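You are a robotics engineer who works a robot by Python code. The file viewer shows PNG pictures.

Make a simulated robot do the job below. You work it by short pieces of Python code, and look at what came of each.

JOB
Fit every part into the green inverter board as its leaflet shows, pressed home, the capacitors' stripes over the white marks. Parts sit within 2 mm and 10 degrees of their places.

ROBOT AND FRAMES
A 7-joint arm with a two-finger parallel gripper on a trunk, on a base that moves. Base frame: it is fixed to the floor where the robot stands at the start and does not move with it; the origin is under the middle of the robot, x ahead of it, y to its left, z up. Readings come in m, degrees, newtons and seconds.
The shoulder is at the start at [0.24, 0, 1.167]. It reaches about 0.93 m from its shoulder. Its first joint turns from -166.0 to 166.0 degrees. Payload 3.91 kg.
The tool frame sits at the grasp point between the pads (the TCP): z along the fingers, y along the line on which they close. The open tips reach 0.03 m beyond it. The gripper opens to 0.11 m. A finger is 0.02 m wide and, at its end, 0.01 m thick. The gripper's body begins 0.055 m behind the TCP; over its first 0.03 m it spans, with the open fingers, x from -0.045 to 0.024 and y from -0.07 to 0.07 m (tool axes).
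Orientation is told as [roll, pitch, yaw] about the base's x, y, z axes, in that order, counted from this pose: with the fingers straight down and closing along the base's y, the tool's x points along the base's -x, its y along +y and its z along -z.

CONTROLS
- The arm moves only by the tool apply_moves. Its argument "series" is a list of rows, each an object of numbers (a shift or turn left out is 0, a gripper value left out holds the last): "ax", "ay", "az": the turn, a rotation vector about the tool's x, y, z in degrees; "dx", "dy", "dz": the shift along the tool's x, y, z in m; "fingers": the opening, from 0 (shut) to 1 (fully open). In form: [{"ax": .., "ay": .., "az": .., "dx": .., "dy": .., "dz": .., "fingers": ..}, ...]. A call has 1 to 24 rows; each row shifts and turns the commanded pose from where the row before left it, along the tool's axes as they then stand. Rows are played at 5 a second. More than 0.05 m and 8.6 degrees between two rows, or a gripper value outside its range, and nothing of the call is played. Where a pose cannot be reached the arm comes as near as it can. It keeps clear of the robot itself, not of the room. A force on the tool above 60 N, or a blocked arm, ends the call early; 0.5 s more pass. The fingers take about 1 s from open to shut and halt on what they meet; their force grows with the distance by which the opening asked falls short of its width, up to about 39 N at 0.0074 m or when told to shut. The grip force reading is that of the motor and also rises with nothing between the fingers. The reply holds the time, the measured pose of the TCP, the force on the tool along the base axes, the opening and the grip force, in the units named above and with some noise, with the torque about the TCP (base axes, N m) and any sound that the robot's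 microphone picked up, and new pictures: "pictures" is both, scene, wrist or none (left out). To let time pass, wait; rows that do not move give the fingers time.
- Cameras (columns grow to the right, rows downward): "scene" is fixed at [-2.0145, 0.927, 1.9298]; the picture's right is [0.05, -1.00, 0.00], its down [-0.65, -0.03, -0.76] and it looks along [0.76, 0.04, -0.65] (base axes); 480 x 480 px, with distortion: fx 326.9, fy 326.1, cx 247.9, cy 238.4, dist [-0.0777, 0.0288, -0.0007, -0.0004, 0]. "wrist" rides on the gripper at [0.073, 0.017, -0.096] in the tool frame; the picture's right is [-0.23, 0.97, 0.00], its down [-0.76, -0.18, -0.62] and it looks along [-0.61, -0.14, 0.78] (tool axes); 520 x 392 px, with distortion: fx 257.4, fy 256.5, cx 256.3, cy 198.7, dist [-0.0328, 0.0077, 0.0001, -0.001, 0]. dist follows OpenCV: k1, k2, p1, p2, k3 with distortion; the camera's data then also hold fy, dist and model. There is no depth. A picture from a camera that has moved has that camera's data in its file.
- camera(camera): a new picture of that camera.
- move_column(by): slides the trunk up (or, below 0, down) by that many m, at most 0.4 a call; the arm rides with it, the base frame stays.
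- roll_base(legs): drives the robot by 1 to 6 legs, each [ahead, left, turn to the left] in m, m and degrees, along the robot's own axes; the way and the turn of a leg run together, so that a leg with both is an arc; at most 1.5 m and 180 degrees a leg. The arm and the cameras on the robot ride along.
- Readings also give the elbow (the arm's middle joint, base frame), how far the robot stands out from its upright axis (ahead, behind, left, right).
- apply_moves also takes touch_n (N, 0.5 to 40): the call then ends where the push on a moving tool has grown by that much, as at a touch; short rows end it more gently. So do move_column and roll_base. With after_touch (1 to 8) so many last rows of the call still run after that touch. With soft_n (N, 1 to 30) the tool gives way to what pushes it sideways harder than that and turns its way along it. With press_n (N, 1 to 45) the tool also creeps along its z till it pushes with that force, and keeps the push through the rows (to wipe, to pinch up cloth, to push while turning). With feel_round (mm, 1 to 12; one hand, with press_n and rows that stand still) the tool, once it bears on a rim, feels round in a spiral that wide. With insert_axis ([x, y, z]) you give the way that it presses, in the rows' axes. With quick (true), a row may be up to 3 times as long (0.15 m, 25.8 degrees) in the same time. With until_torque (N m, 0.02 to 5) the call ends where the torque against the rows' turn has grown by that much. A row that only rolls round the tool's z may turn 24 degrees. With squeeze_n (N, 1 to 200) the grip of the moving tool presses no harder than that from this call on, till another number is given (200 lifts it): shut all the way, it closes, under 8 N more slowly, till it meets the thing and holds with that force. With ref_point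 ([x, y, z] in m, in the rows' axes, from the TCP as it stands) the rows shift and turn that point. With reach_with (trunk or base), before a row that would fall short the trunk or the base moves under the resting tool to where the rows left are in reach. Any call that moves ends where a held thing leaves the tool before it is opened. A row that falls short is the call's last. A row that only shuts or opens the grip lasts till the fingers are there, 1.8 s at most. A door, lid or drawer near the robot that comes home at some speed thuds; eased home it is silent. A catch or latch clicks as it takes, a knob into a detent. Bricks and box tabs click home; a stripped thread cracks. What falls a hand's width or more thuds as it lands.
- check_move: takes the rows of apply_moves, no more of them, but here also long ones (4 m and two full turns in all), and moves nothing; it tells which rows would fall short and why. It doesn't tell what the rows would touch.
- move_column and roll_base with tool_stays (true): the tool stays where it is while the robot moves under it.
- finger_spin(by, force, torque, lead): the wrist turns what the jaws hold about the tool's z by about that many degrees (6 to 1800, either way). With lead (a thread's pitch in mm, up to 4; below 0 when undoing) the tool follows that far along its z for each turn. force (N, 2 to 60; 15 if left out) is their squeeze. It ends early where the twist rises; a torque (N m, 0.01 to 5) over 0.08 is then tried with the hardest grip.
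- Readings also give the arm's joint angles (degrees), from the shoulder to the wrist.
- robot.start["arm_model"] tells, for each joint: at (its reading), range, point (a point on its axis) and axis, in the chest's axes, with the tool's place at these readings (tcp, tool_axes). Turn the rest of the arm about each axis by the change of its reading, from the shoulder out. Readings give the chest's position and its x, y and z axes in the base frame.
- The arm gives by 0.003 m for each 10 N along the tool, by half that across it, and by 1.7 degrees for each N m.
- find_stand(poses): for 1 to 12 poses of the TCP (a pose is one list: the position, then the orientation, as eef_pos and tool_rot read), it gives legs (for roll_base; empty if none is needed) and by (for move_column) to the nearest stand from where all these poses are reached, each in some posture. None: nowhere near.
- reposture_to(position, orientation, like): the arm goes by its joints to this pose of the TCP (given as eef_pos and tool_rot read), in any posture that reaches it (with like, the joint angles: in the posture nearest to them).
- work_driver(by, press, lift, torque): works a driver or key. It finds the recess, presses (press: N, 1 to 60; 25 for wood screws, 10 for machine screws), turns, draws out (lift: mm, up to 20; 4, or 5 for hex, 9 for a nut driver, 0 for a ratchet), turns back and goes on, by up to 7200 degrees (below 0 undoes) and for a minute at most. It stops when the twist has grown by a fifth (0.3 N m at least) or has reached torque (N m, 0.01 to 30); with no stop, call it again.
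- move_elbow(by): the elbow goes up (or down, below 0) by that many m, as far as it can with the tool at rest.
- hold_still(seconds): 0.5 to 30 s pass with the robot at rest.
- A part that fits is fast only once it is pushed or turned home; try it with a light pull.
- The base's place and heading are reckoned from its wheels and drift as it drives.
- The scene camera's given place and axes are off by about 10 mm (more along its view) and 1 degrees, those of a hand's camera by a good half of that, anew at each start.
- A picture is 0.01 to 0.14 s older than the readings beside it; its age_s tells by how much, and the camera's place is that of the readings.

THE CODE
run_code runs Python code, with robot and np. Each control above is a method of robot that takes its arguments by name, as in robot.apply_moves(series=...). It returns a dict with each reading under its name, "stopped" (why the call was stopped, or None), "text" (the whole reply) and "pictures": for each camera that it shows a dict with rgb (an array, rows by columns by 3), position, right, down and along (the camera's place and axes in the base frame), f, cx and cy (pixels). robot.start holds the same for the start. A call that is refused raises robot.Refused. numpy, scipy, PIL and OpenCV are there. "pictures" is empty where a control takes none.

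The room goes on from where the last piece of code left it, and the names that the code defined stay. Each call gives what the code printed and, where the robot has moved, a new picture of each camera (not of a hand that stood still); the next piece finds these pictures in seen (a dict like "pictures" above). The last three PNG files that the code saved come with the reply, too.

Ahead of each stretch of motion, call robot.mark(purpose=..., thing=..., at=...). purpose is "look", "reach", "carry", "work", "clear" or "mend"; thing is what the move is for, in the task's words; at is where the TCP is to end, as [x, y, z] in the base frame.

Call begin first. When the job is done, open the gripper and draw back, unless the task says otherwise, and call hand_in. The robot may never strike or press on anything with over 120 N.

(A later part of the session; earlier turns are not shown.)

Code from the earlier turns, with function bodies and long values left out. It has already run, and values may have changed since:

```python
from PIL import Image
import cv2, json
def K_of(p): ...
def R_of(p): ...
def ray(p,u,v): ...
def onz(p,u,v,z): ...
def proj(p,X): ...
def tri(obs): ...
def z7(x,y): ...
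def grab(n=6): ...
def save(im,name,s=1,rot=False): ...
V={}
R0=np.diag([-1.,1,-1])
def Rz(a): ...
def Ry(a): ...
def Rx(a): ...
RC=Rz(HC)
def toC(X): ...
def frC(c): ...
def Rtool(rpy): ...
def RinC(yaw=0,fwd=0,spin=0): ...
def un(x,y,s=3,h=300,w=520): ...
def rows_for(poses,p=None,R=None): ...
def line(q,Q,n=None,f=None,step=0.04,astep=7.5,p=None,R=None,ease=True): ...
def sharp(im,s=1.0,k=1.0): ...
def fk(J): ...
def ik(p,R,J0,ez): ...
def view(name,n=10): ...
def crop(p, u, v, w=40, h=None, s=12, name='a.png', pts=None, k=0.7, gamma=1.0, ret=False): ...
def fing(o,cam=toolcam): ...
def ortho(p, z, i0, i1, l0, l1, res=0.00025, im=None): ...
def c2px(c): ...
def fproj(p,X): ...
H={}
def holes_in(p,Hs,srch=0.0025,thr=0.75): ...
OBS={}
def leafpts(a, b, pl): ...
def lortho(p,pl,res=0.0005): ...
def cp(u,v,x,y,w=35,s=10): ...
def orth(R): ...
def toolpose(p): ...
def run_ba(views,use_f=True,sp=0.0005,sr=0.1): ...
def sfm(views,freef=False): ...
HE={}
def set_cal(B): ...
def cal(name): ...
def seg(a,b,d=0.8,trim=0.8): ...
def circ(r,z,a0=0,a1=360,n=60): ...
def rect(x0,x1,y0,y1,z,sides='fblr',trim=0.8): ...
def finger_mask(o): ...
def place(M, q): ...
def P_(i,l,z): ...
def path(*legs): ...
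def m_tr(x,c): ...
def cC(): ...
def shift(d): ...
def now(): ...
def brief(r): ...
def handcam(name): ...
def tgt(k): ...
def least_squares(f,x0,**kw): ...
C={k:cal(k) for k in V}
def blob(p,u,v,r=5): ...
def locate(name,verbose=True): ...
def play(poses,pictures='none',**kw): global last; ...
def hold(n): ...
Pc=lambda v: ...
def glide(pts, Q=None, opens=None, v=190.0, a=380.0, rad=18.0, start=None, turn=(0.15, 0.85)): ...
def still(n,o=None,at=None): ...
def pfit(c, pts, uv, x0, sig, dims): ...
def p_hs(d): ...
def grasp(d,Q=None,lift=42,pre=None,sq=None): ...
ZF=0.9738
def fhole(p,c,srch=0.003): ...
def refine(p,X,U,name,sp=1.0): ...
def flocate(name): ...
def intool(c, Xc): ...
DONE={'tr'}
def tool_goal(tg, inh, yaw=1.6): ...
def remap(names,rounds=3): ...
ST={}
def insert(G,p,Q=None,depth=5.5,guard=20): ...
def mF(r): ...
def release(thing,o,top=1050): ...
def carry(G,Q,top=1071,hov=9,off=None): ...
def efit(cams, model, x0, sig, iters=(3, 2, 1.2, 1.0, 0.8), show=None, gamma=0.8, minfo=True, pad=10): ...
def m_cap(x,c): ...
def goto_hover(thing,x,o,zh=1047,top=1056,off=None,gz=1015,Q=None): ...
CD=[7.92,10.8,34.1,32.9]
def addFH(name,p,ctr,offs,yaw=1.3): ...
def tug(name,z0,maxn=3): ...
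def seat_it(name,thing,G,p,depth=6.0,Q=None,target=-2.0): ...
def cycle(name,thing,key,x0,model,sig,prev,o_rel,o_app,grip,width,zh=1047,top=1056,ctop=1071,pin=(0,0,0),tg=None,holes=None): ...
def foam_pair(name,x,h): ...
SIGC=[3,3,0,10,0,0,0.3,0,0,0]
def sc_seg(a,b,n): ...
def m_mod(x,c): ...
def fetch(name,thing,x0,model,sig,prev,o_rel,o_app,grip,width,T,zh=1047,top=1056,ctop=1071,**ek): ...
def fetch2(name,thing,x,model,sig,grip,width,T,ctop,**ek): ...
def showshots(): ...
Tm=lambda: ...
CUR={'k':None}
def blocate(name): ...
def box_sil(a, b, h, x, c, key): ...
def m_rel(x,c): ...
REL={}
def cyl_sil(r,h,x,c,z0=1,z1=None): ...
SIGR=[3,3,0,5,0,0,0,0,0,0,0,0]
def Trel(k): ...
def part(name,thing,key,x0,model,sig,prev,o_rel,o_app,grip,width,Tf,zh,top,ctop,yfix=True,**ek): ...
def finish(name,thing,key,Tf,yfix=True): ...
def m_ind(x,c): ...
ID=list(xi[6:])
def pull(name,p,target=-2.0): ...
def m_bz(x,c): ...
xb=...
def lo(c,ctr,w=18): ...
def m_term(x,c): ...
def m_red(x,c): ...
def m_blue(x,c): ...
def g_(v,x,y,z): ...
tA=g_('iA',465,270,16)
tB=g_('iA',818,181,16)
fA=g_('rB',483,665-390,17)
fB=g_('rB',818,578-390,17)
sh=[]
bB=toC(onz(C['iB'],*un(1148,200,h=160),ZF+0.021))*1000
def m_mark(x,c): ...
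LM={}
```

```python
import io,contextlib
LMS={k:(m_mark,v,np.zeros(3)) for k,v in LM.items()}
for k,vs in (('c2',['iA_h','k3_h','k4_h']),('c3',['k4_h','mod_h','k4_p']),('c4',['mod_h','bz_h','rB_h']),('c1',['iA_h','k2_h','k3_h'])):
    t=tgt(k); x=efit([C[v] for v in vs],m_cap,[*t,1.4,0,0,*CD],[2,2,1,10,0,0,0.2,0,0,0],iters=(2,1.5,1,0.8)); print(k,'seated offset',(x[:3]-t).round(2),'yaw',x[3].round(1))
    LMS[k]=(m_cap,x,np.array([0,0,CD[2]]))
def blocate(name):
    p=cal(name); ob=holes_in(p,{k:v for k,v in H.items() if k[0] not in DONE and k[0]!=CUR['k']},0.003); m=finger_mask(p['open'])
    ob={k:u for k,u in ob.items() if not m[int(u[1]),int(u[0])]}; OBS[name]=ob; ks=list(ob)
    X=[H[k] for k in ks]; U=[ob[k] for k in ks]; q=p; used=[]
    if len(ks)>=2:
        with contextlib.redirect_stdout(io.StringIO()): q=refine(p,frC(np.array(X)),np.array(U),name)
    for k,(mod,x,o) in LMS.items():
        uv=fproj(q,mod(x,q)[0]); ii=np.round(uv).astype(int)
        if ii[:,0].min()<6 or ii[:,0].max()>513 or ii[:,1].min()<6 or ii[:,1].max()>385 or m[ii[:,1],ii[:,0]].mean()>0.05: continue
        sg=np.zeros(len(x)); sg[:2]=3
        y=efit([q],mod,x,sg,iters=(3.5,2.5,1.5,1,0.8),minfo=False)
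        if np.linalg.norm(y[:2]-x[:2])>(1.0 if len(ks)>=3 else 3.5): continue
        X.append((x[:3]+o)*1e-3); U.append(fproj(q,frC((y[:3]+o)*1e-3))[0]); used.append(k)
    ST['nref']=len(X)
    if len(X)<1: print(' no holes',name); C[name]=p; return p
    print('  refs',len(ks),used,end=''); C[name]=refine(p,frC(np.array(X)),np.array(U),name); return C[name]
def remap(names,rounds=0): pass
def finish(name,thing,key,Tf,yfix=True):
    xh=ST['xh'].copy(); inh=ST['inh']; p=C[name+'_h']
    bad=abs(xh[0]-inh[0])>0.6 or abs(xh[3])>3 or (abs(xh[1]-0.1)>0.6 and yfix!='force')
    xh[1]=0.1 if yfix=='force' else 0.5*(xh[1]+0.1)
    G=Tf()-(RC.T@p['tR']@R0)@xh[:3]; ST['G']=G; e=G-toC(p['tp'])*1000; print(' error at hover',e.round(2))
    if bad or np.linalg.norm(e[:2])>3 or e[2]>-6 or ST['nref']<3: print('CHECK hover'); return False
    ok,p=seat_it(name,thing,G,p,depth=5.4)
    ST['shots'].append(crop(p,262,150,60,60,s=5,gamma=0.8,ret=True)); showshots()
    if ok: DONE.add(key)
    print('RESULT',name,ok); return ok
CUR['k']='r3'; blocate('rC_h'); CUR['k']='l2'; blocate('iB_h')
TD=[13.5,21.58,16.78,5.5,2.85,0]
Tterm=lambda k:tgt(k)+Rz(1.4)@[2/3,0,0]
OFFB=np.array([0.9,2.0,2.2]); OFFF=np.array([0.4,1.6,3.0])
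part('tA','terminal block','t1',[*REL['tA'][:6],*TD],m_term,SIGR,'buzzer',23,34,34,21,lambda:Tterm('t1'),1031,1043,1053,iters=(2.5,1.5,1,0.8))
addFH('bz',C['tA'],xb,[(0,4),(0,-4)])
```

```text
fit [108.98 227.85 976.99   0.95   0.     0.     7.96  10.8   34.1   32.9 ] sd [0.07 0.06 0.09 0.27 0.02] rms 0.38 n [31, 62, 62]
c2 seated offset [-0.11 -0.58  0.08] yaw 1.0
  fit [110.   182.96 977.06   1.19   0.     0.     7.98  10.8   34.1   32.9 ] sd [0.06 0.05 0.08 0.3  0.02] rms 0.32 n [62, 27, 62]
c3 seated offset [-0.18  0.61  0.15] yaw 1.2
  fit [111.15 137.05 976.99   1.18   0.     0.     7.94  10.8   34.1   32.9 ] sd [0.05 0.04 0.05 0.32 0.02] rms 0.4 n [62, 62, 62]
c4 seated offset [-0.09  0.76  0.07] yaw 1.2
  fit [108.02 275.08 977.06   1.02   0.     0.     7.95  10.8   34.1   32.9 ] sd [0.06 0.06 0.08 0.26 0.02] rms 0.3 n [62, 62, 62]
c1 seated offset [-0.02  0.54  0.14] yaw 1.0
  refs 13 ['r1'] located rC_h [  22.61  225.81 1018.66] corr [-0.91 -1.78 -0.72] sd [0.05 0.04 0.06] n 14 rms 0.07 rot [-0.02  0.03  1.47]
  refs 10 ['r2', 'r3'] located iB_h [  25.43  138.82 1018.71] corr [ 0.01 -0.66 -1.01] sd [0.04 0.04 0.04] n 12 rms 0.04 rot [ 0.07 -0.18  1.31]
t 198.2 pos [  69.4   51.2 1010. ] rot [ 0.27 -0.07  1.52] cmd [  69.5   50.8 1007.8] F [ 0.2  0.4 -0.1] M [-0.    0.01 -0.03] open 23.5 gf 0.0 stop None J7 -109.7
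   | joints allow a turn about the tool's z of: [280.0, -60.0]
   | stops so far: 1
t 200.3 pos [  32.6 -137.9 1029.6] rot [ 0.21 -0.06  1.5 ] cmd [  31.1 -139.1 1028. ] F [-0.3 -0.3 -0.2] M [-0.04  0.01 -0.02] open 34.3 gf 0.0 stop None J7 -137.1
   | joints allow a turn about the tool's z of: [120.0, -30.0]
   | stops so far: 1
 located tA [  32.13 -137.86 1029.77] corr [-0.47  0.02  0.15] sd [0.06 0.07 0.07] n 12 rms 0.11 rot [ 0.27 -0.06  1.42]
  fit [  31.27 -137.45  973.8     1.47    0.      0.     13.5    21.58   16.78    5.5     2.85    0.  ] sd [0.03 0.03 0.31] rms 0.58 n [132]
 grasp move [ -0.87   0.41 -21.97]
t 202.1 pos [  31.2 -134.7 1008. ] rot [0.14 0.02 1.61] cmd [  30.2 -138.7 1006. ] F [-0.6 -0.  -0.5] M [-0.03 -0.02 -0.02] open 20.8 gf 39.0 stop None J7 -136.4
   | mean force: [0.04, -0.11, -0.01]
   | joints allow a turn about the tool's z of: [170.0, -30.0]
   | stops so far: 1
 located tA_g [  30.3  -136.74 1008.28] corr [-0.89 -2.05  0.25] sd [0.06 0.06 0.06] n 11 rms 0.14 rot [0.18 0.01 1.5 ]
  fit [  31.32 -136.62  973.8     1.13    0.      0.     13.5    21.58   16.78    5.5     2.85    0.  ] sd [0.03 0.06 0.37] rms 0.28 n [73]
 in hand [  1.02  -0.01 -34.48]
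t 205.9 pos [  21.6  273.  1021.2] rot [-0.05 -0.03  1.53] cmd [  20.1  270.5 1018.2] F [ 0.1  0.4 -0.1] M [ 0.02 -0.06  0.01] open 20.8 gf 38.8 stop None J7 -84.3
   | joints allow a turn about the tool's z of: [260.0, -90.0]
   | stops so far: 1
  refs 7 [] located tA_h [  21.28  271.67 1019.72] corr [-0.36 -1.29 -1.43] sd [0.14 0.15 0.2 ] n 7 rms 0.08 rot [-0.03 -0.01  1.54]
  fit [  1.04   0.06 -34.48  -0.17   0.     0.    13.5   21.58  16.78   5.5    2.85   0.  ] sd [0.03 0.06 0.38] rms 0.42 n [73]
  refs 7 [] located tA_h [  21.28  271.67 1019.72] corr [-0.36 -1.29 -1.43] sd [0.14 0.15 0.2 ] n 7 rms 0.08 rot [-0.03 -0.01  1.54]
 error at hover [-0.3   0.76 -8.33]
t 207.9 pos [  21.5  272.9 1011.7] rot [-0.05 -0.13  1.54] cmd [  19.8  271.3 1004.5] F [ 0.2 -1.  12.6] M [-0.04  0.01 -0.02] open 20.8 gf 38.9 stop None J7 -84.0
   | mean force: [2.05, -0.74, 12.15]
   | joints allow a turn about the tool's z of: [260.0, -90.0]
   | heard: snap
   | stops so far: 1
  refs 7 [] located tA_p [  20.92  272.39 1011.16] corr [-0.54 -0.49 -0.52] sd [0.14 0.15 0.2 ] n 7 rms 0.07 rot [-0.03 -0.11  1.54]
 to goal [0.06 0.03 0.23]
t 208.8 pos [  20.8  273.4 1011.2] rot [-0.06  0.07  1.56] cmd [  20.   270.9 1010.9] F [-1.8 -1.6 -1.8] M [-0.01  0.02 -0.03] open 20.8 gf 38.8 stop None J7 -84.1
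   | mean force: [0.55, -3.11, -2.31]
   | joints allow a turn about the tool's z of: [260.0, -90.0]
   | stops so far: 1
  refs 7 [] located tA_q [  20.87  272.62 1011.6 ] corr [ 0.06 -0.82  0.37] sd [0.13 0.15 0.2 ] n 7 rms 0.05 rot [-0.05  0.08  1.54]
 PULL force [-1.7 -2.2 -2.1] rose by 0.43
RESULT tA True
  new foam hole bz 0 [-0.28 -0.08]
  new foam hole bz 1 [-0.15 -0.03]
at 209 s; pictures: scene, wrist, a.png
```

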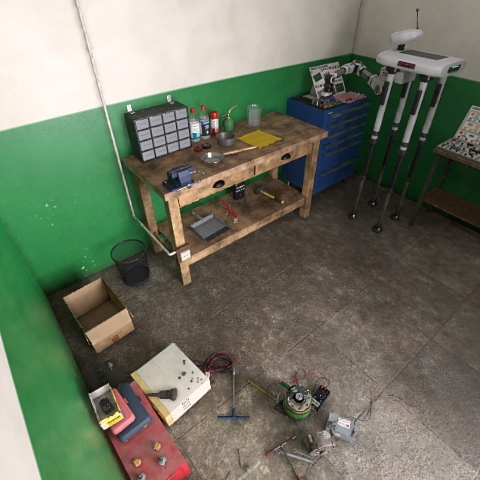

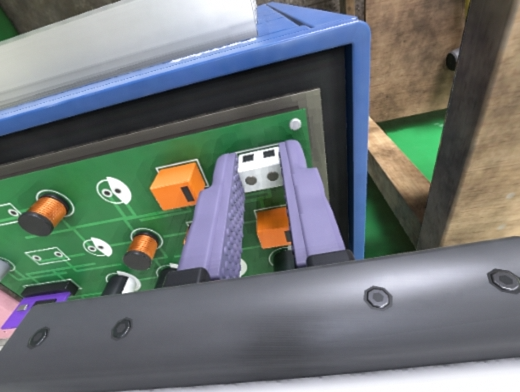

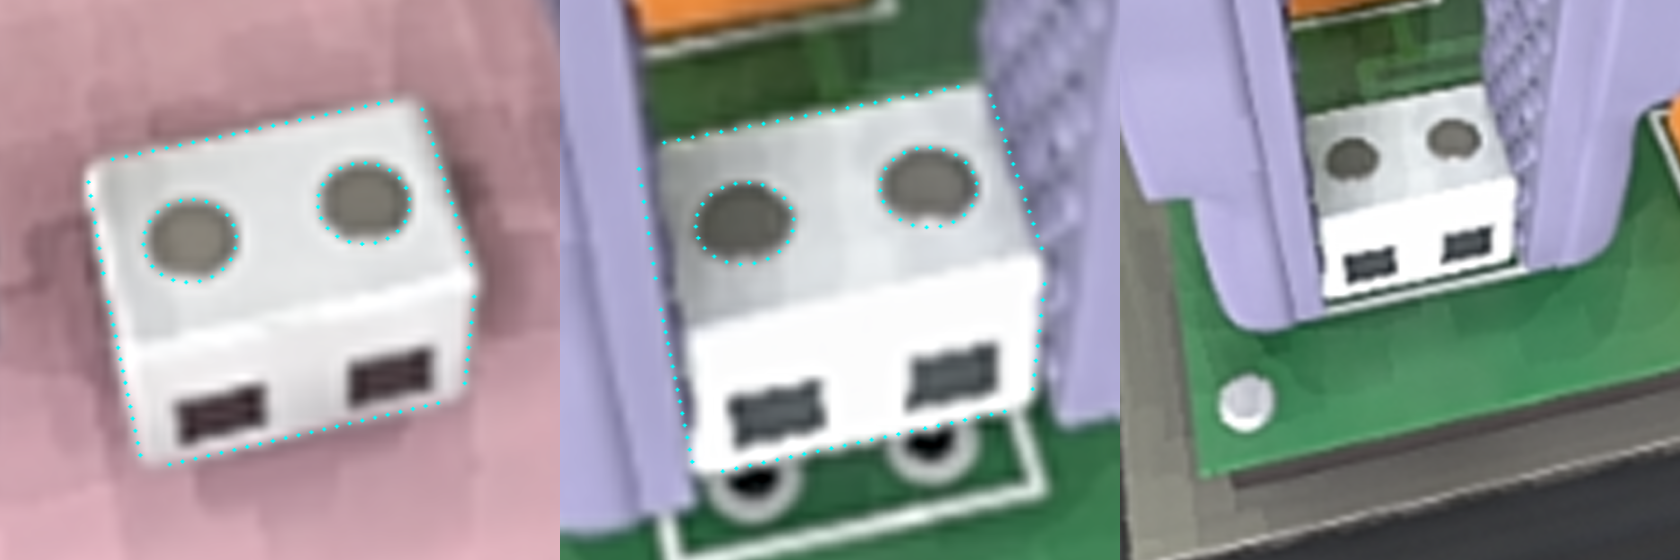

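```python
a=V['tA_p']['rgb'].mean(2)[110:140,280:312].astype(np.float32); b=V['tA_q']['rgb'].mean(2)[110:140,280:312].astype(np.float32)
print('board shift in px between press and pull',cv2.findTransformECC(a,b,np.eye(2,3,dtype=np.float32),cv2.MOTION_TRANSLATION)[1][:,2])
part('tB','terminal block','t2',[*REL['tB'][:6],*TD],m_term,SIGR,'terminal block',29,34,34,21,lambda:Tterm('t2'),1031,1043,1053,iters=(2.5,1.5,1,0.8))
addFH('tA',C['tB'],REL['tA'],[(4,0),(-3,6),(-3,-6)])
```

```text
board shift in px between press and pull [ 0.0412 -0.0011]
t 209.6 pos [  20.8  273.5 1011.4] rot [-0.02  0.09  1.57] cmd [  20.   270.9 1009.7] F [ 0.2 -0.6 -0.2] M [0.03 0.02 0.  ] open 28.8 gf 0.1 stop None J7 -84.1
   | joints allow a turn about the tool's z of: [260.0, -90.0]
   | stops so far: 1
t 213.2 pos [  32.7 -188.5 1030. ] rot [-0.08  0.04  1.44] cmd [  32.2 -191.1 1028. ] F [ 0.4  0.2 -0.6] M [ 0.01  0.02 -0.05] open 34.0 gf 0.1 stop None J7 -145.4
   | joints allow a turn about the tool's z of: [180.0, -20.0]
   | stops so far: 1
 located tB [  32.21 -189.58 1029.71] corr [-0.5  -1.07 -0.27] sd [0.06 0.07 0.07] n 16 rms 0.13 rot [-0.05  0.05  1.41]
  fit [  32.45 -189.37  973.8     1.16    0.      0.     13.5    21.58   16.78    5.5     2.85    0.  ] sd [0.03 0.03 0.31] rms 0.57 n [132]
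 grasp move [  0.24   0.21 -21.91]
t 214.6 pos [  34.1 -188.8 1008.3] rot [-0.14  0.02  1.54] cmd [  32.5 -190.9 1006.1] F [-0.1 -0.2  0.4] M [-0.01 -0.01  0.  ] open 20.8 gf 38.8 stop None J7 -145.1
   | mean force: [-0.17, -0.08, -0.15]
   | joints allow a turn about the tool's z of: [230.0, -20.0]
   | stops so far: 1
 located tB_g [  33.23 -189.12 1008.46] corr [-0.83 -0.3   0.15] sd [0.05 0.05 0.06] n 13 rms 0.12 rot [-0.1   0.02  1.46]
  fit [  32.46 -189.19  973.8     2.02    0.      0.     13.5    21.58   16.78    5.5     2.85    0.  ] sd [0.03 0.05 0.36] rms 0.23 n [74]
 in hand [ -0.76   0.01 -34.66]
t 217.4 pos [  29.    53.9 1019. ] rot [-0.13  0.03  1.49] cmd [  26.9   50.3 1018.4] F [0.8 0.  0.6] M [ 0.03  0.   -0.02] open 20.8 gf 38.7 stop None J7 -104.7
   | joints allow a turn about the tool's z of: [280.0, -70.0]
   | stops so far: 1
  refs 7 [] located tB_h [  28.46   53.1  1019.44] corr [-0.5  -0.77  0.45] sd [0.08 0.05 0.11] n 7 rms 0.06 rot [-0.12  0.05  1.48]
  fit [ -0.76   0.05 -34.66   0.33   0.     0.    13.5   21.58  16.78   5.5    2.85   0.  ] sd [0.03 0.05 0.37] rms 0.35 n [75]
  refs 7 [] located tB_h [  28.46   53.1  1019.44] corr [-0.5  -0.77  0.45] sd [0.08 0.05 0.11] n 7 rms 0.06 rot [-0.12  0.05  1.48]
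 error at hover [-0.64 -0.77 -7.86]
t 219.4 pos [  28.2   53.3 1012. ] rot [-0.02 -0.06  1.47] cmd [  26.3   49.6 1005.1] F [ 1.5  1.1 15.6] M [0.02 0.09 0.  ] open 20.8 gf 39.0 stop None J7 -104.5
   | mean force: [0.82, 2.15, 15.98]
   | joints allow a turn about the tool's z of: [280.0, -70.0]
   | heard: snap
   | stops so far: 1
  refs 6 [] located tB_p [  27.54   52.24 1011.77] corr [-0.67 -1.1  -0.21] sd [0.08 0.05 0.12] n 6 rms 0.06 rot [-0.03 -0.05  1.46]
 to goal [ 0.28  0.1  -0.19]
t 220.3 pos [  28.3   53.3 1012.1] rot [-0.02  0.02  1.48] cmd [  26.6   49.7 1011.7] F [ 2.8  3.  -0.2] M [ 0.02 -0.01  0.01] open 20.8 gf 38.7 stop None J7 -104.5
   | mean force: [0.23, 3.2, -0.13]
   | joints allow a turn about the tool's z of: [280.0, -70.0]
   | stops so far: 1
t 221.0 pos [  28.3   53.3 1012.1] rot [-0.01  0.04  1.48] cmd [  26.6   49.7 1012.3] F [ 2.2  2.1 -2.2] M [0.05 0.01 0.  ] open 20.8 gf 39.3 stop None J7 -104.5
   | mean force: [0.09, 3.03, -2.96]
   | joints allow a turn about the tool's z of: [280.0, -70.0]
   | stops so far: 1
  refs 6 [] located tB_q [  27.62   52.25 1011.76] corr [-0.65 -1.07 -0.3 ] sd [0.08 0.05 0.12] n 6 rms 0.06 rot [-0.02  0.05  1.48]
 PULL force [ 2.1  2.1 -2.6] rose by -0.02
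RESULT tB True
  new foam hole tA 0 [-0.22  0.07]
  new foam hole tA 1 [-0.18 -0.04]
  new foam hole tA 2 [-0.2   0.01]
at 221 s; pictures: scene, wrist, a.png
```

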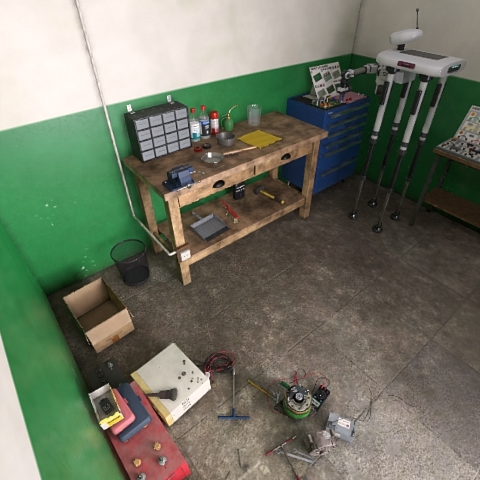

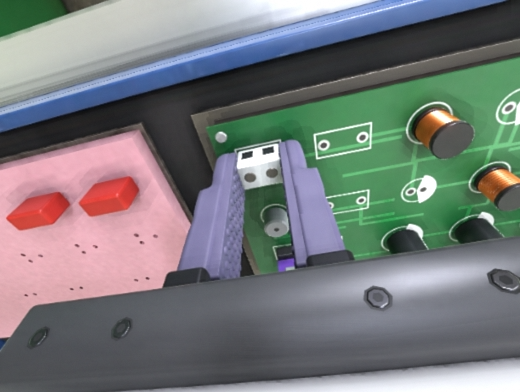

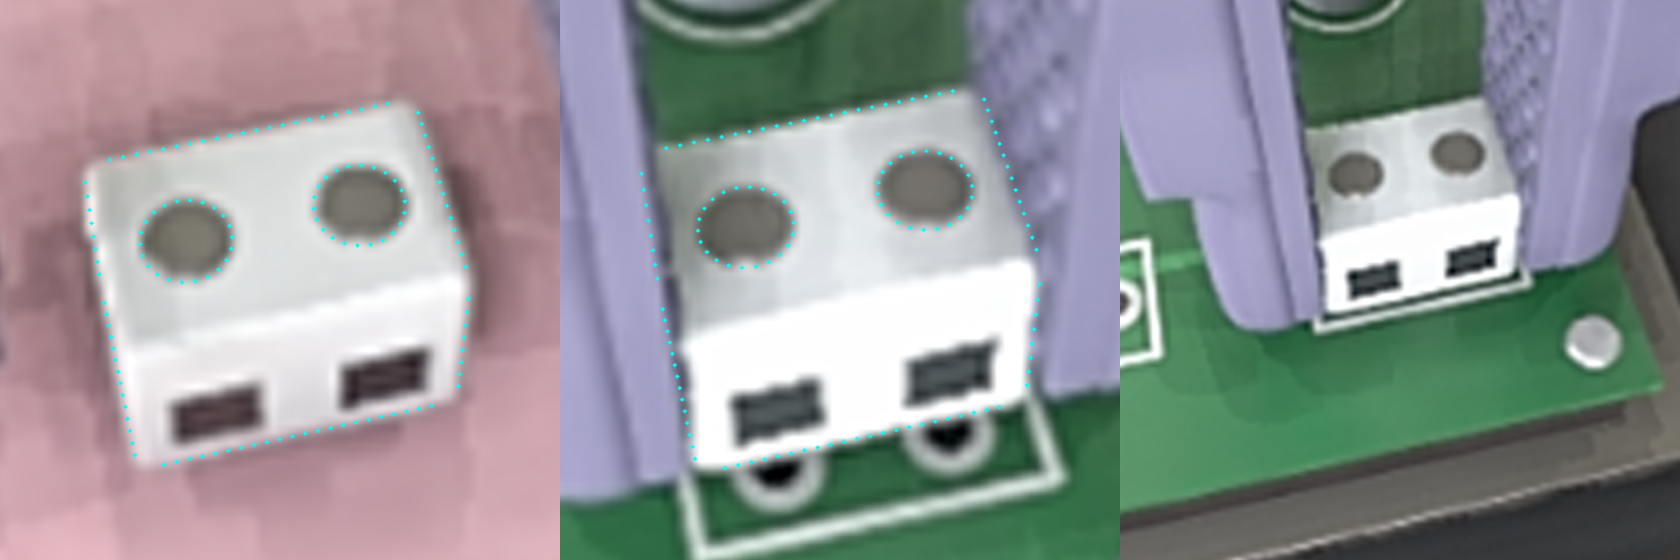

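```python
FD=[10.8,25.05,18.7]; SIGF=[3,3,0,5,0,0,0,0,0]
OFFB=np.array([1.2,2.3,1.6]); OFFF=np.array([0.4,1.5,2.0])
part('fA','red capacitor','f1',[*REL['fA'][:3],1.4,0,0,*FD],m_red,SIGF,'terminal block',29,37,34,25,lambda:tgt('f1'),1033,1044,1055,yfix='force',iters=(2.5,1.5,1,0.8))
addFH('tB',C['fA'],REL['tB'],[(4,0),(-3,6),(-3,-6)])
```

```text
t 221.8 pos [  27.3   50.9 1013. ] rot [-0.04  0.04  1.48] cmd [  26.6   49.7 1011.1] F [-0.4 -1.   0.1] M [-0.02 -0.01  0.01] open 28.9 gf 0.1 stop None J7 -104.6
   | joints allow a turn about the tool's z of: [280.0, -70.0]
   | stops so far: 1
t 223.4 pos [  32.   -37.7 1031.7] rot [0.02 0.04 1.59] cmd [  29.   -39.2 1031. ] F [ 0.7 -0.7 -0.3] M [-0.02 -0.02  0.02] open 37.0 gf 0.1 stop None J7 -119.3
   | joints allow a turn about the tool's z of: [140.0, -50.0]
   | stops so far: 1
 located fA [  30.65  -37.02 1033.07] corr [-1.37  0.68  1.32] sd [0.07 0.05 0.09] n 20 rms 0.11 rot [0.06 0.04 1.58]
  fit [ 29.24 -37.65 973.8    1.58   0.     0.    10.8   25.05  18.7 ] sd [0.04 0.04 0.33] rms 0.49 n [88]
 grasp move [ -1.4   -0.63 -25.27]
t 225.2 pos [  29.   -37.3 1007.7] rot [0.01 0.11 1.58] cmd [  27.6  -39.8 1005.7] F [ 0.1  0.1 -0.3] M [-0.01 -0.   -0.01] open 24.8 gf 38.5 stop None J7 -118.6
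   | mean force: [-0.04, -0.12, 0.14]
   | joints allow a turn about the tool's z of: [200.0, -50.0]
   | stops so far: 1
 located fA_g [  28.52  -37.88 1007.64] corr [-0.52 -0.55 -0.01] sd [0.08 0.05 0.09] n 14 rms 0.1 rot [-0.    0.11  1.53]
  fit [ 29.38 -37.65 973.8    1.59   0.     0.    10.8   25.05  18.7 ] sd [0.09 3.   0.38] rms 0.34 n [42]
 in hand [  0.93   0.21 -33.84]
t 227.5 pos [  67.    95.9 1019.5] rot [-0.03  0.01  1.59] cmd [  66.9   94.8 1018.2] F [0.8 0.8 0.5] M [ 0.01 -0.01  0.02] open 24.8 gf 39.0 stop None J7 -104.2
   | joints allow a turn about the tool's z of: [280.0, -70.0]
   | stops so far: 1
  refs 6 ['c3'] located fA_h [  67.91   96.46 1019.15] corr [ 0.92  0.57 -0.35] sd [0.04 0.04 0.07] n 7 rms 0.07 rot [-0.01  0.01  1.5 ]
  fit [  0.8    0.2  -33.84   1.19   0.     0.    10.8   25.05  18.7 ] sd [0.08 3.   0.5 ] rms 0.73 n [42]
  refs 6 ['c3'] located fA_h [  67.91   96.46 1019.15] corr [ 0.92  0.57 -0.35] sd [0.04 0.04 0.07] n 7 rms 0.07 rot [-0.01  0.01  1.5 ]
 error at hover [ 0.37  0.72 -8.4 ]
t 229.5 pos [  67.8   97.1 1011.1] rot [0.03 0.04 1.42] cmd [  67.3   95.5 1004.4] F [-2.4 -0.8 10.4] M [-0.05  0.05  0.  ] open 24.8 gf 39.1 stop None J7 -104.0
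   | mean force: [-0.64, -0.56, 10.75]
   | joints allow a turn about the tool's z of: [280.0, -70.0]
   | heard: snap
   | stops so far: 1
  refs 6 [] located fA_p [  68.23   97.53 1010.99] corr [ 0.42  0.44 -0.16] sd [0.04 0.04 0.08] n 6 rms 0.07 rot [0.02 0.04 1.43]
 to goal [ 0.05 -0.35 -0.23]
t 230.4 pos [  67.8   97.2 1011.1] rot [-0.05  0.07  1.42] cmd [  67.2   95.5 1010.4] F [-0.5  0.3 -2.4] M [-0.03 -0.   -0.01] open 24.8 gf 39.0 stop None J7 -103.9
   | mean force: [0.29, -0.05, -2.08]
   | joints allow a turn about the tool's z of: [280.0, -70.0]
   | stops so far: 1
  refs 6 [] located fA_q [  68.24   97.59 1011.  ] corr [ 0.42  0.43 -0.13] sd [0.04 0.04 0.08] n 6 rms 0.07 rot [-0.05  0.07  1.42]
 PULL force [-0.2  0.  -2.2] rose by 0.01
RESULT fA True
  new foam hole tB 0 [-0.2   0.18]
  new foam hole tB 1 [-0.09  0.16]
  new foam hole tB 2 [-0.17  0.08]
at 230 s; pictures: scene, wrist, a.png
```

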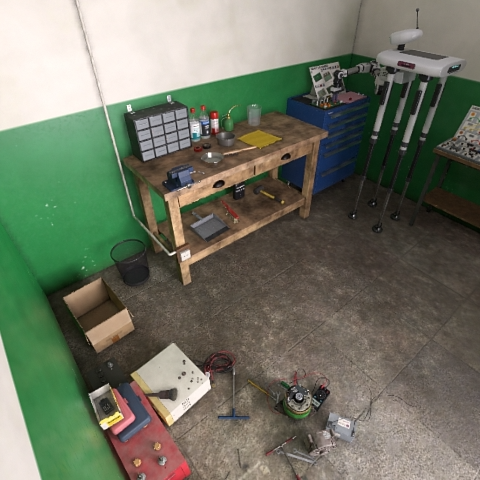

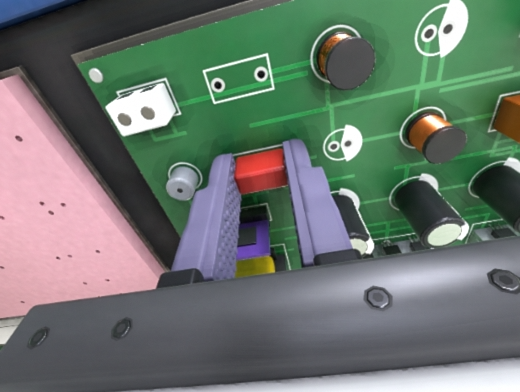

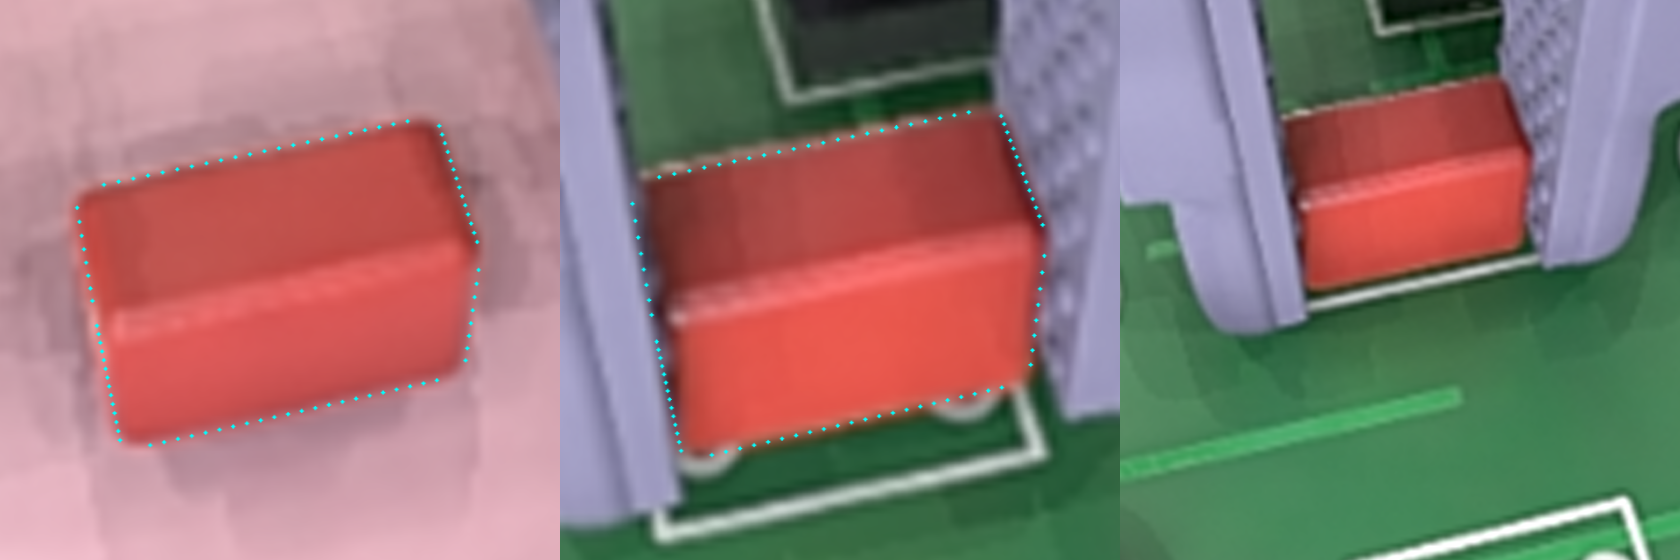

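```python
def m_disc(x,c):
    return (*place(circ(x[6],0,0,360,24),x[:6]),-np.ones(24))
for k,t,rr_,vs in [('t2a',Tterm('t2')+Rz(1.4)@[0,5.5,16.78],2.85,['fA_h','fA_p','tB_p']),('t2b',Tterm('t2')+Rz(1.4)@[0,-5.5,16.78],2.85,['fA_h','fA_p','tB_p']),
     ('t1a',Tterm('t1')+Rz(1.4)@[0,5.5,16.78],2.85,['tA_p','tA_q']),('t1b',Tterm('t1')+Rz(1.4)@[0,-5.5,16.78],2.85,['tA_p','tA_q']),('bzh',tgt('bz')+[0,0,13],1.43,['fA_h','fA_p','bz_p'])]:
    x=efit([C[v] for v in vs],m_disc,[*t,0,0,0,rr_],[2,2,0.3,0,0,0,0],iters=(2,1.5,1,0.8)); print(k,(x[:3]-t).round(2)); LMS[k]=(m_disc,x,np.zeros(3))
part('fB','red capacitor','f2',[*REL['fB'][:3],1.4,0,0,*FD],m_red,SIGF,'red capacitor',32,37,34,25,lambda:tgt('f2'),1033,1044,1055,yfix='force',iters=(2.5,1.5,1,0.8))
addFH('fA',C['fB'],REL['fA'],[(0,10),(0,-10)])
```

```text
fit [ 26.84  57.72 993.72   0.     0.     0.     2.85] sd [0.05 0.05 0.12] rms 0.47 n [24, 24, 24]
t2a [-0.06 -0.09  0.03]
  fit [ 27.27  46.67 993.66   0.     0.     0.     2.85] sd [0.06 0.08 0.14] rms 0.48 n [24, 24, 14]
t2b [ 0.11 -0.15 -0.04]
  fit [ 21.96 278.14 993.56   0.     0.     0.     2.85] sd [0.2  0.06 0.29] rms 0.63 n [21, 22]
t1a [ 0.07  0.12 -0.14]
  fit [ 22.29 267.   993.61   0.     0.     0.     2.85] sd [0.21 0.08 0.3 ] rms 0.64 n [15, 15]
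t1b [ 0.13 -0.02 -0.08]
  fit [ 70.03  53.17 989.96   0.     0.     0.     1.43] sd [0.11 0.07 0.17] rms 0.35 n [24, 24, 24]
bzh [-0.06 -0.03  0.05]
t 231.5 pos [  67.8   97.2 1011.2] rot [-0.05  0.07  1.41] cmd [  67.2   95.5 1009.2] F [-0.1  0.3 -0.4] M [ 0.04 -0.01 -0.02] open 32.0 gf 0.2 stop None J7 -103.9
   | joints allow a turn about the tool's z of: [280.0, -70.0]
   | stops so far: 1
t 233.7 pos [  30.7  -86.1 1032. ] rot [0.06 0.05 1.54] cmd [  30.   -89.2 1031. ] F [-0.2  0.8 -0.7] M [-0.02 -0.01 -0.01] open 36.6 gf 0.1 stop None J7 -127.9
   | joints allow a turn about the tool's z of: [120.0, -40.0]
   | stops so far: 1
 located fB [  29.33  -87.48 1032.29] corr [-1.37 -1.41  0.26] sd [0.07 0.05 0.09] n 19 rms 0.14 rot [0.04 0.04 1.52]
  fit [ 30.43 -87.75 973.8    1.64   0.     0.    10.8   25.05  18.7 ] sd [0.04 0.04 0.34] rms 0.46 n [88]
 grasp move [  1.1   -0.27 -24.49]
t 235.7 pos [  31.8  -86.7 1008.1] rot [-0.11  0.01  1.51] cmd [  31.1  -89.4 1006.5] F [-0.4  0.2 -0.5] M [-0.01 -0.    0.01] open 24.7 gf 38.8 stop None J7 -127.4
   | mean force: [0.0, 0.01, -0.11]
   | joints allow a turn about the tool's z of: [170.0, -40.0]
   | stops so far: 1
 located fB_g [  31.2   -87.44 1008.72] corr [-0.57 -0.69  0.6 ] sd [0.07 0.05 0.09] n 17 rms 0.2 rot [-0.07  0.02  1.48]
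  fit [ 30.54 -87.74 973.8    1.81   0.     0.    10.8   25.05  18.7 ] sd [0.1  3.   0.38] rms 0.37 n [42]
 in hand [ -0.65  -0.24 -34.92]
t 238.4 pos [  26.1   97.  1020.7] rot [-0.11  0.07  1.48] cmd [  25.5   94.3 1019.2] F [-0.   0.1 -0.3] M [0.01 0.   0.  ] open 24.7 gf 38.9 stop None J7 -99.1
   | joints allow a turn about the tool's z of: [270.0, -70.0]
   | stops so far: 1
  refs 2 ['t2b'] located fB_h [  26.03   96.94 1020.02] corr [-0.11 -0.07 -0.72] sd [0.06 0.06 0.08] n 3 rms 0.08 rot [-0.08  0.06  1.43]
  fit [ -0.71  -0.24 -34.92   1.38   0.     0.    10.8   25.05  18.7 ] sd [0.09 3.   0.49] rms 0.8 n [42]
 error at hover [ 0.74 -0.59 -8.19]
t 240.4 pos [  26.9   94.9 1011.7] rot [-0.1  -0.12  1.49] cmd [  26.2   93.7 1005.6] F [-0.6 -1.2 11.9] M [-0.01  0.02  0.  ] open 24.7 gf 39.1 stop None J7 -99.0
   | mean force: [-0.24, -0.21, 12.17]
   | joints allow a turn about the tool's z of: [270.0, -70.0]
   | heard: snap
   | stops so far: 1
  refs 2 ['t2b'] located fB_p [  26.66   95.78 1011.98] corr [-0.2   0.84  0.3 ] sd [0.06 0.06 0.08] n 3 rms 0.1 rot [-0.06 -0.13  1.42]
 to goal [ 0.12  0.56 -0.15]
t 241.3 pos [  26.3   95.8 1011.5] rot [-0.17  0.06  1.51] cmd [  26.2   93.7 1012.1] F [ 0.7  0.5 -5.7] M [0.02 0.02 0.  ] open 24.7 gf 39.2 stop None J7 -99.1
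   | mean force: [-0.19, -0.12, -4.62]
   | joints allow a turn about the tool's z of: [270.0, -70.0]
   | stops so far: 1
  refs 2 ['t2b'] located fB_q [  26.77   95.82 1012.05] corr [0.48 0.07 0.58] sd [0.06 0.06 0.08] n 3 rms 0.1 rot [-0.13  0.05  1.44]
 PULL force [ 0.2  0.2 -5.2] rose by 0.07
RESULT fB True
  new foam hole fA 0 [-0.27 -0.02]
  new foam hole fA 1 [-0.39  0.1 ]
at 241 s; pictures: scene, wrist, a.png
```

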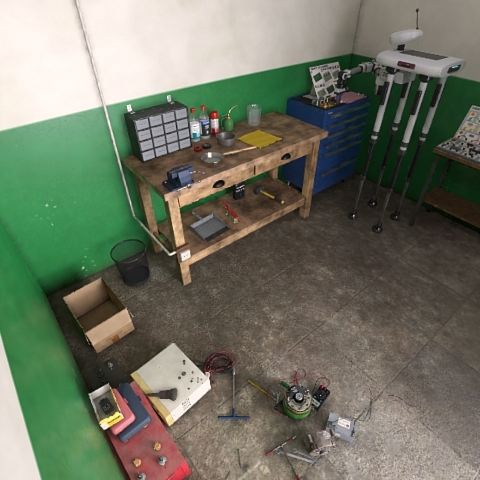

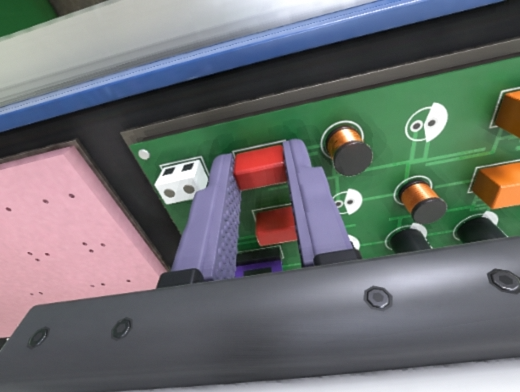

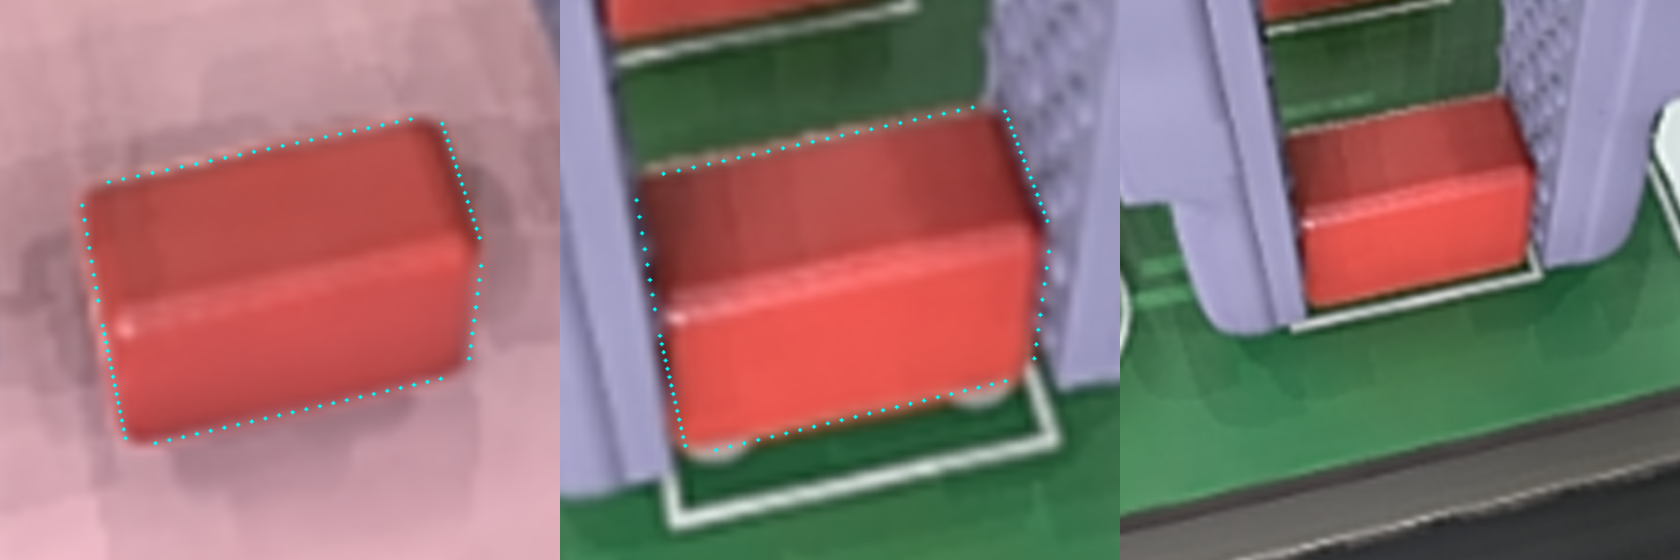

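```python
BD=[5.08,7.0,20.7,33.5]
OFFB=np.array([0.8,2.0,1.2]); OFFF=np.array([0.2,1.7,1.8])
part('bA','blue capacitor','b1',[*REL['bA'][:3],1.3,0,0,*BD],m_cap,SIGC,'red capacitor',32,26,34.5,13,lambda:tgt('b1'),1035,1045,1056,iters=(2.5,1.5,1,0.8))
```

```text
t 242.1 pos [  28.3   96.9 1011.7] rot [-0.02  0.    1.55] cmd [  26.2   93.7 1010.9] F [-0.2  0.3 -0.7] M [0.   0.   0.02] open 31.8 gf 0.1 stop None J7 -99.3
   | joints allow a turn about the tool's z of: [270.0, -70.0]
   | stops so far: 1
t 245.3 pos [  79.  -289.1 1034.1] rot [-0.15  0.02  1.58] cmd [  80.6 -290.3 1033.2] F [-0.3  0.3 -0.8] M [-0.01 -0.    0.  ] open 26.0 gf 0.0 stop None J7 -162.8
   | joints allow a turn about the tool's z of: [200.0, -10.0]
   | stops so far: 1
 located bA [  79.76 -289.36 1035.81] corr [ 0.78 -0.25  1.7 ] sd [0.05 0.05 0.09] n 18 rms 0.16 rot [-0.18  0.07  1.46]
  fit [  80.82 -288.65  973.8     1.15    0.      0.      5.11    7.     20.7    33.5 ] sd [0.05 0.06 0.81 0.04] rms 0.29 n [62]
 grasp move [  1.07   0.71 -27.51]
t 247.2 pos [  83. -288. 1008.] rot [-0.14 -0.04  1.58] cmd [  81.7 -289.6 1005.7] F [-0.8  0.6  0.3] M [ 0.   -0.01  0.02] open 12.4 gf 39.1 stop None J7 -162.3
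   | mean force: [0.05, -0.02, 0.39]
   | joints allow a turn about the tool's z of: [270.0, -10.0]
   | stops so far: 1
 located bA_g [  81.63 -288.31 1008.84] corr [-1.37 -0.28  0.85] sd [0.04 0.04 0.09] n 14 rms 0.15 rot [-0.19  0.05  1.43]
  fit [  80.86 -288.41  973.8     1.15    0.      0.      5.11    7.     20.7    33.5 ] sd [ 0.05  0.13 10.    0.05] rms 0.14 n [26]
 in hand [ -0.74   0.04 -35.04]
t 251.0 pos [  68.4  139.5 1019.4] rot [-0.09  0.09  1.54] cmd [  68.   138.3 1019.8] F [ 0.6 -0.8  0.1] M [-0.04 -0.03 -0.03] open 12.4 gf 39.0 stop None J7 -100.0
   | joints allow a turn about the tool's z of: [270.0, -70.0]
   | stops so far: 1
  refs 2 ['r2', 'r3', 'c2', 't2a', 't2b', 'bzh'] located bA_h [  68.11  140.16 1019.67] corr [-0.32  0.67  0.26] sd [0.03 0.04 0.03] n 8 rms 0.06 rot [-0.07  0.07  1.51]
  fit [ -0.64  -0.02 -35.04  -0.     0.     0.     5.14   7.    20.7   33.5 ] sd [ 0.05  0.13 10.    0.05] rms 0.17 n [26]
 error at hover [ 0.67  0.22 -7.72]
t 253.0 pos [  68.9  139.6 1011.7] rot [-0.14 -0.15  1.59] cmd [  68.7  138.6 1006.6] F [-0.5 -0.9  6.3] M [-0.05 -0.01 -0.02] open 12.4 gf 39.3 stop None J7 -99.9
   | mean force: [0.17, -0.3, 7.4]
   | joints allow a turn about the tool's z of: [270.0, -70.0]
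   | heard: snap
   | stops so far: 1
  refs 2 ['r2', 't2a', 't2b', 'bzh'] located bA_p [  69.04  139.91 1011.56] corr [ 0.12  0.35 -0.17] sd [0.03 0.04 0.04] n 6 rms 0.08 rot [-0.11 -0.17  1.55]
 to goal [-0.27  0.47  0.39]
t 253.9 pos [  69.1  139.5 1011.7] rot [-0.14 -0.01  1.57] cmd [  68.7  138.5 1011.5] F [-0.2  0.6 -1.9] M [-0.01  0.01  0.  ] open 12.4 gf 39.1 stop None J7 -99.9
   | mean force: [0.22, -0.47, -2.52]
   | joints allow a turn about the tool's z of: [270.0, -70.0]
   | stops so far: 1
  refs 2 ['r2', 't2a', 't2b', 'bzh'] located bA_q [  69.13  139.91 1011.56] corr [ 0.03  0.38 -0.09] sd [0.03 0.04 0.04] n 6 rms 0.08 rot [-0.12 -0.03  1.53]
 PULL force [-0.2  0.  -2.2] rose by 0.0
RESULT bA True
at 254 s; pictures: scene, wrist, a.png
```

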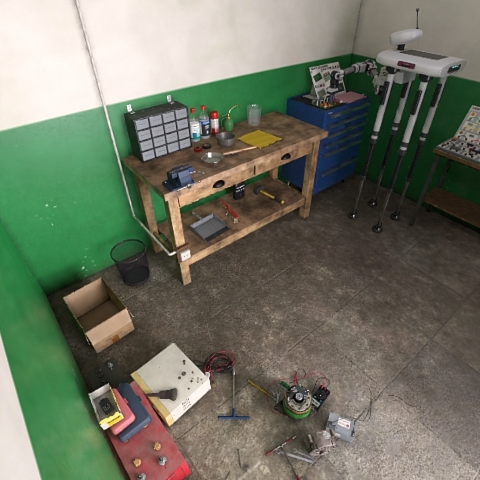

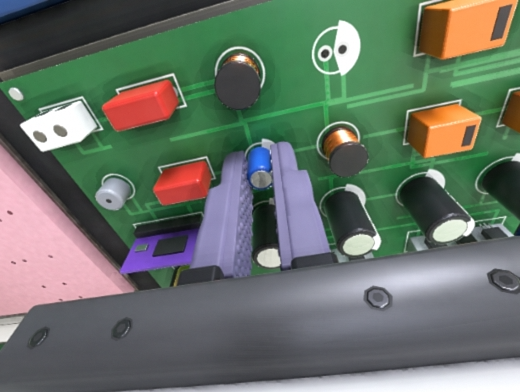

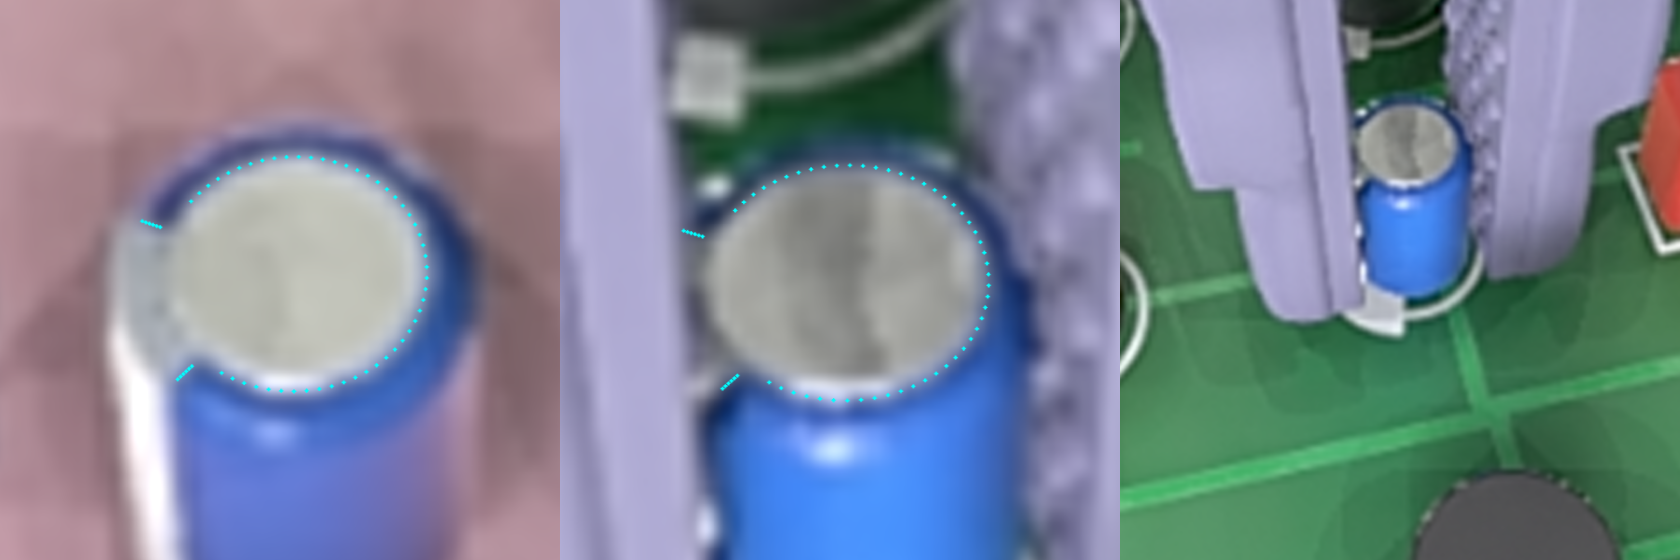

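```python
def m_indtop(x,c):
    r,h,ft=x[6:9]; a0,al=cyl_sil(r,h,x,c)
    top=circ(r,h,a0+al+5,a0+360-al-5,36); fl=circ(r,h-ft,a0-50,a0+54,20)
    return (*place(np.vstack([top,fl]),x[:6]),-np.ones(56))
for k,vs in (('l1',['bA_h','fB_h','tA_h']),('l2',['tA_h','fB_h','tB_h'])):
    t=tgt(k); x=efit([C[v] for v in vs],m_indtop,[*t,0,0,0,*ID],[2,2,0.5,0,0,0,0,0,0],iters=(2,1.5,1,0.8),show=k+'.png'); print(k,(x[:3]-t).round(2)); LMS[k]=(m_indtop,x,np.array([0,0,ID[1]]))
t=tgt('b1'); x=efit([C['bA_p'],C['bA_q']],m_cap,[*t,1.4,0,0,*BD],[2,2,0.2,0,0,0,0.2,0,0,0],iters=(2,1.5,1,0.8)); print('b1',(x[:3]-t).round(2)); LMS['b1']=(m_cap,x,np.array([0,0,BD[2]]))
OFFB=np.array([0.6,1.9,0.9]); OFFF=np.array([0.0,1.4,2.2])
def finish(name,thing,key,Tf,yfix=True):
    xh=ST['xh'].copy(); inh=ST['inh']; p=C[name+'_h']
    bad=abs(xh[0]-inh[0])>0.6 or abs(xh[3])>3 or (abs(xh[1]-0.1)>0.6 and yfix!='force')
    xh[1]=0.1 if yfix=='force' else 0.5*(xh[1]+0.1)
    G=Tf()-(RC.T@p['tR']@R0)@xh[:3]; ST['G']=G; e=G-toC(p['tp'])*1000; print(' error at hover',e.round(2))
    if bad or np.linalg.norm(e[:2])>3 or e[2]>-6 or ST['nref']<3: print('CHECK hover'); return False
    ok,p=seat_it(name,thing,G,p,depth=6.0)
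    ST['shots'].append(crop(p,262,150,60,60,s=5,gamma=0.8,ret=True)); showshots()
    if ok: DONE.add(key)
    print('RESULT',name,ok); return ok
part('bB','blue capacitor','b2',[*REL['bB'][:3],1.3,0,0,*BD],m_cap,SIGC,'blue capacitor',21,26,34.3,13,lambda:tgt('b2'),1035,1045,1056,iters=(2.5,1.5,1,0.8))
```

```text
fit [ 67.13 181.43 977.18   0.     0.     0.     8.7   19.43   2.3 ] sd [0.08 0.05 0.08] rms 0.59 n [53, 41, 56]
l1 [-0.01  0.03  0.27]
  fit [ 25.03 139.42 977.14   0.     0.     0.     8.7   19.43   2.3 ] sd [0.04 0.03 0.04] rms 0.59 n [56, 51, 56]
l2 [-0.05 -0.01  0.22]
  fit [ 68.18 139.87 976.92   1.4    0.     0.     5.11   7.    20.7   33.5 ] sd [0.14 0.1  0.2  0.04] rms 0.2 n [26, 26]
b1 [ 0.09 -0.49  0.  ]
t 254.6 pos [  69.2  139.6 1011.8] rot [-0.13 -0.01  1.56] cmd [  68.7  138.5 1010.3] F [-0.5 -0.6 -0.2] M [-0.02 -0.02  0.04] open 21.6 gf 0.1 stop None J7 -99.9
   | joints allow a turn about the tool's z of: [270.0, -70.0]
   | stops so far: 1
t 258.2 pos [  34.2 -287.7 1035.1] rot [-0.03  0.11  1.57] cmd [  34.9 -291.2 1032.8] F [-0.5  0.5  0. ] M [-0.02  0.01 -0.02] open 26.2 gf 0.1 stop None J7 -162.4
   | joints allow a turn about the tool's z of: [180.0, -10.0]
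   | stops so far: 1
 located bB [  34.29 -288.2  1035.7 ] corr [ 0.14 -0.47  0.63] sd [0.07 0.06 0.12] n 16 rms 0.12 rot [-0.07  0.16  1.44]
  fit [  34.7  -289.6   973.8     1.43    0.      0.      5.09    7.     20.7    33.5 ] sd [0.05 0.06 0.78 0.04] rms 0.22 n [62]
 grasp move [  0.41  -1.4  -27.6 ]
t 260.2 pos [  34.6 -290.2 1006.6] rot [-0.03  0.08  1.64] cmd [  35.3 -292.6 1005.2] F [0.4 1.3 0.1] M [ 0.01  0.01 -0.02] open 12.5 gf 39.4 stop None J7 -162.5
   | mean force: [-0.04, 0.26, -0.08]
   | joints allow a turn about the tool's z of: [250.0, -10.0]
   | stops so far: 1
 located bB_g [  34.33 -290.7  1007.4 ] corr [-0.25 -0.47  0.78] sd [0.07 0.05 0.11] n 11 rms 0.16 rot [-0.02  0.12  1.5 ]
  fit [  34.93 -290.7   973.8     1.43    0.      0.      5.07    7.     20.7    33.5 ] sd [ 0.05  0.14 10.    0.05] rms 0.22 n [25]
 in hand [  0.66  -0.   -33.59]
t 264.2 pos [  24.   181.2 1019.2] rot [-0.12  0.01  1.61] cmd [  22.9  178.5 1018.6] F [ 0.5  0.5 -0.5] M [ 0.01 -0.01 -0.02] open 12.5 gf 38.8 stop None J7 -90.1
   | joints allow a turn about the tool's z of: [260.0, -80.0]
   | stops so far: 1
  refs 0 ['r1', 'r2', 'r3', 't2a', 't2b', 't1a', 't1b', 'bzh'] located bB_h [  23.15  180.59 1018.79] corr [-0.85 -0.58 -0.43] sd [0.04 0.06 0.04] n 8 rms 0.12 rot [-0.08 -0.02  1.52]
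  fit [  0.73  -0.08 -33.59   0.     0.     0.     5.11   7.    20.7   33.5 ] sd [ 0.05  0.14 10.    0.05] rms 0.13 n [25]
 error at hover [ 0.26 -0.13 -8.28]
t 266.2 pos [  24.3  181.6 1010.1] rot [ 0.06 -0.13  1.56] cmd [  23.1  178.4 1004.3] F [ 1.5  0.2 14.7] M [-0.01 -0.04  0.01] open 12.5 gf 38.9 stop None J7 -89.7
   | mean force: [0.92, -0.24, 14.65]
   | joints allow a turn about the tool's z of: [260.0, -80.0]
   | heard: snap
   | stops so far: 1
  refs 0 ['r1', 'r2', 'r3', 't2a', 't2b', 't1a', 't1b', 'bzh'] located bB_p [  23.43  180.96 1010.12] corr [-0.83 -0.66 -0.02] sd [0.04 0.06 0.04] n 8 rms 0.16 rot [ 0.07 -0.18  1.53]
 to goal [-0.02 -0.5   0.39]
t 267.1 pos [  24.2  181.2 1010.8] rot [0.16 0.01 1.52] cmd [  23.2  178.3 1010.9] F [ 2.1  1.7 -1.7] M [ 0.04 -0.04 -0.04] open 12.5 gf 39.0 stop None J7 -89.8
   | mean force: [0.03, 2.36, -2.76]
   | joints allow a turn about the tool's z of: [260.0, -80.0]
   | stops so far: 1
  refs 0 ['r1', 'r2', 'r3', 't2a', 't2b', 't1a', 't1b', 'bzh'] located bB_q [  23.53  180.89 1010.18] corr [-0.66 -0.29 -0.66] sd [0.04 0.06 0.04] n 8 rms 0.15 rot [ 0.11 -0.03  1.56]
 PULL force [ 1.9  1.7 -2.2] rose by 0.05
RESULT bB True
at 267 s; pictures: scene, wrist, l1.png, l2.png, a.png
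```

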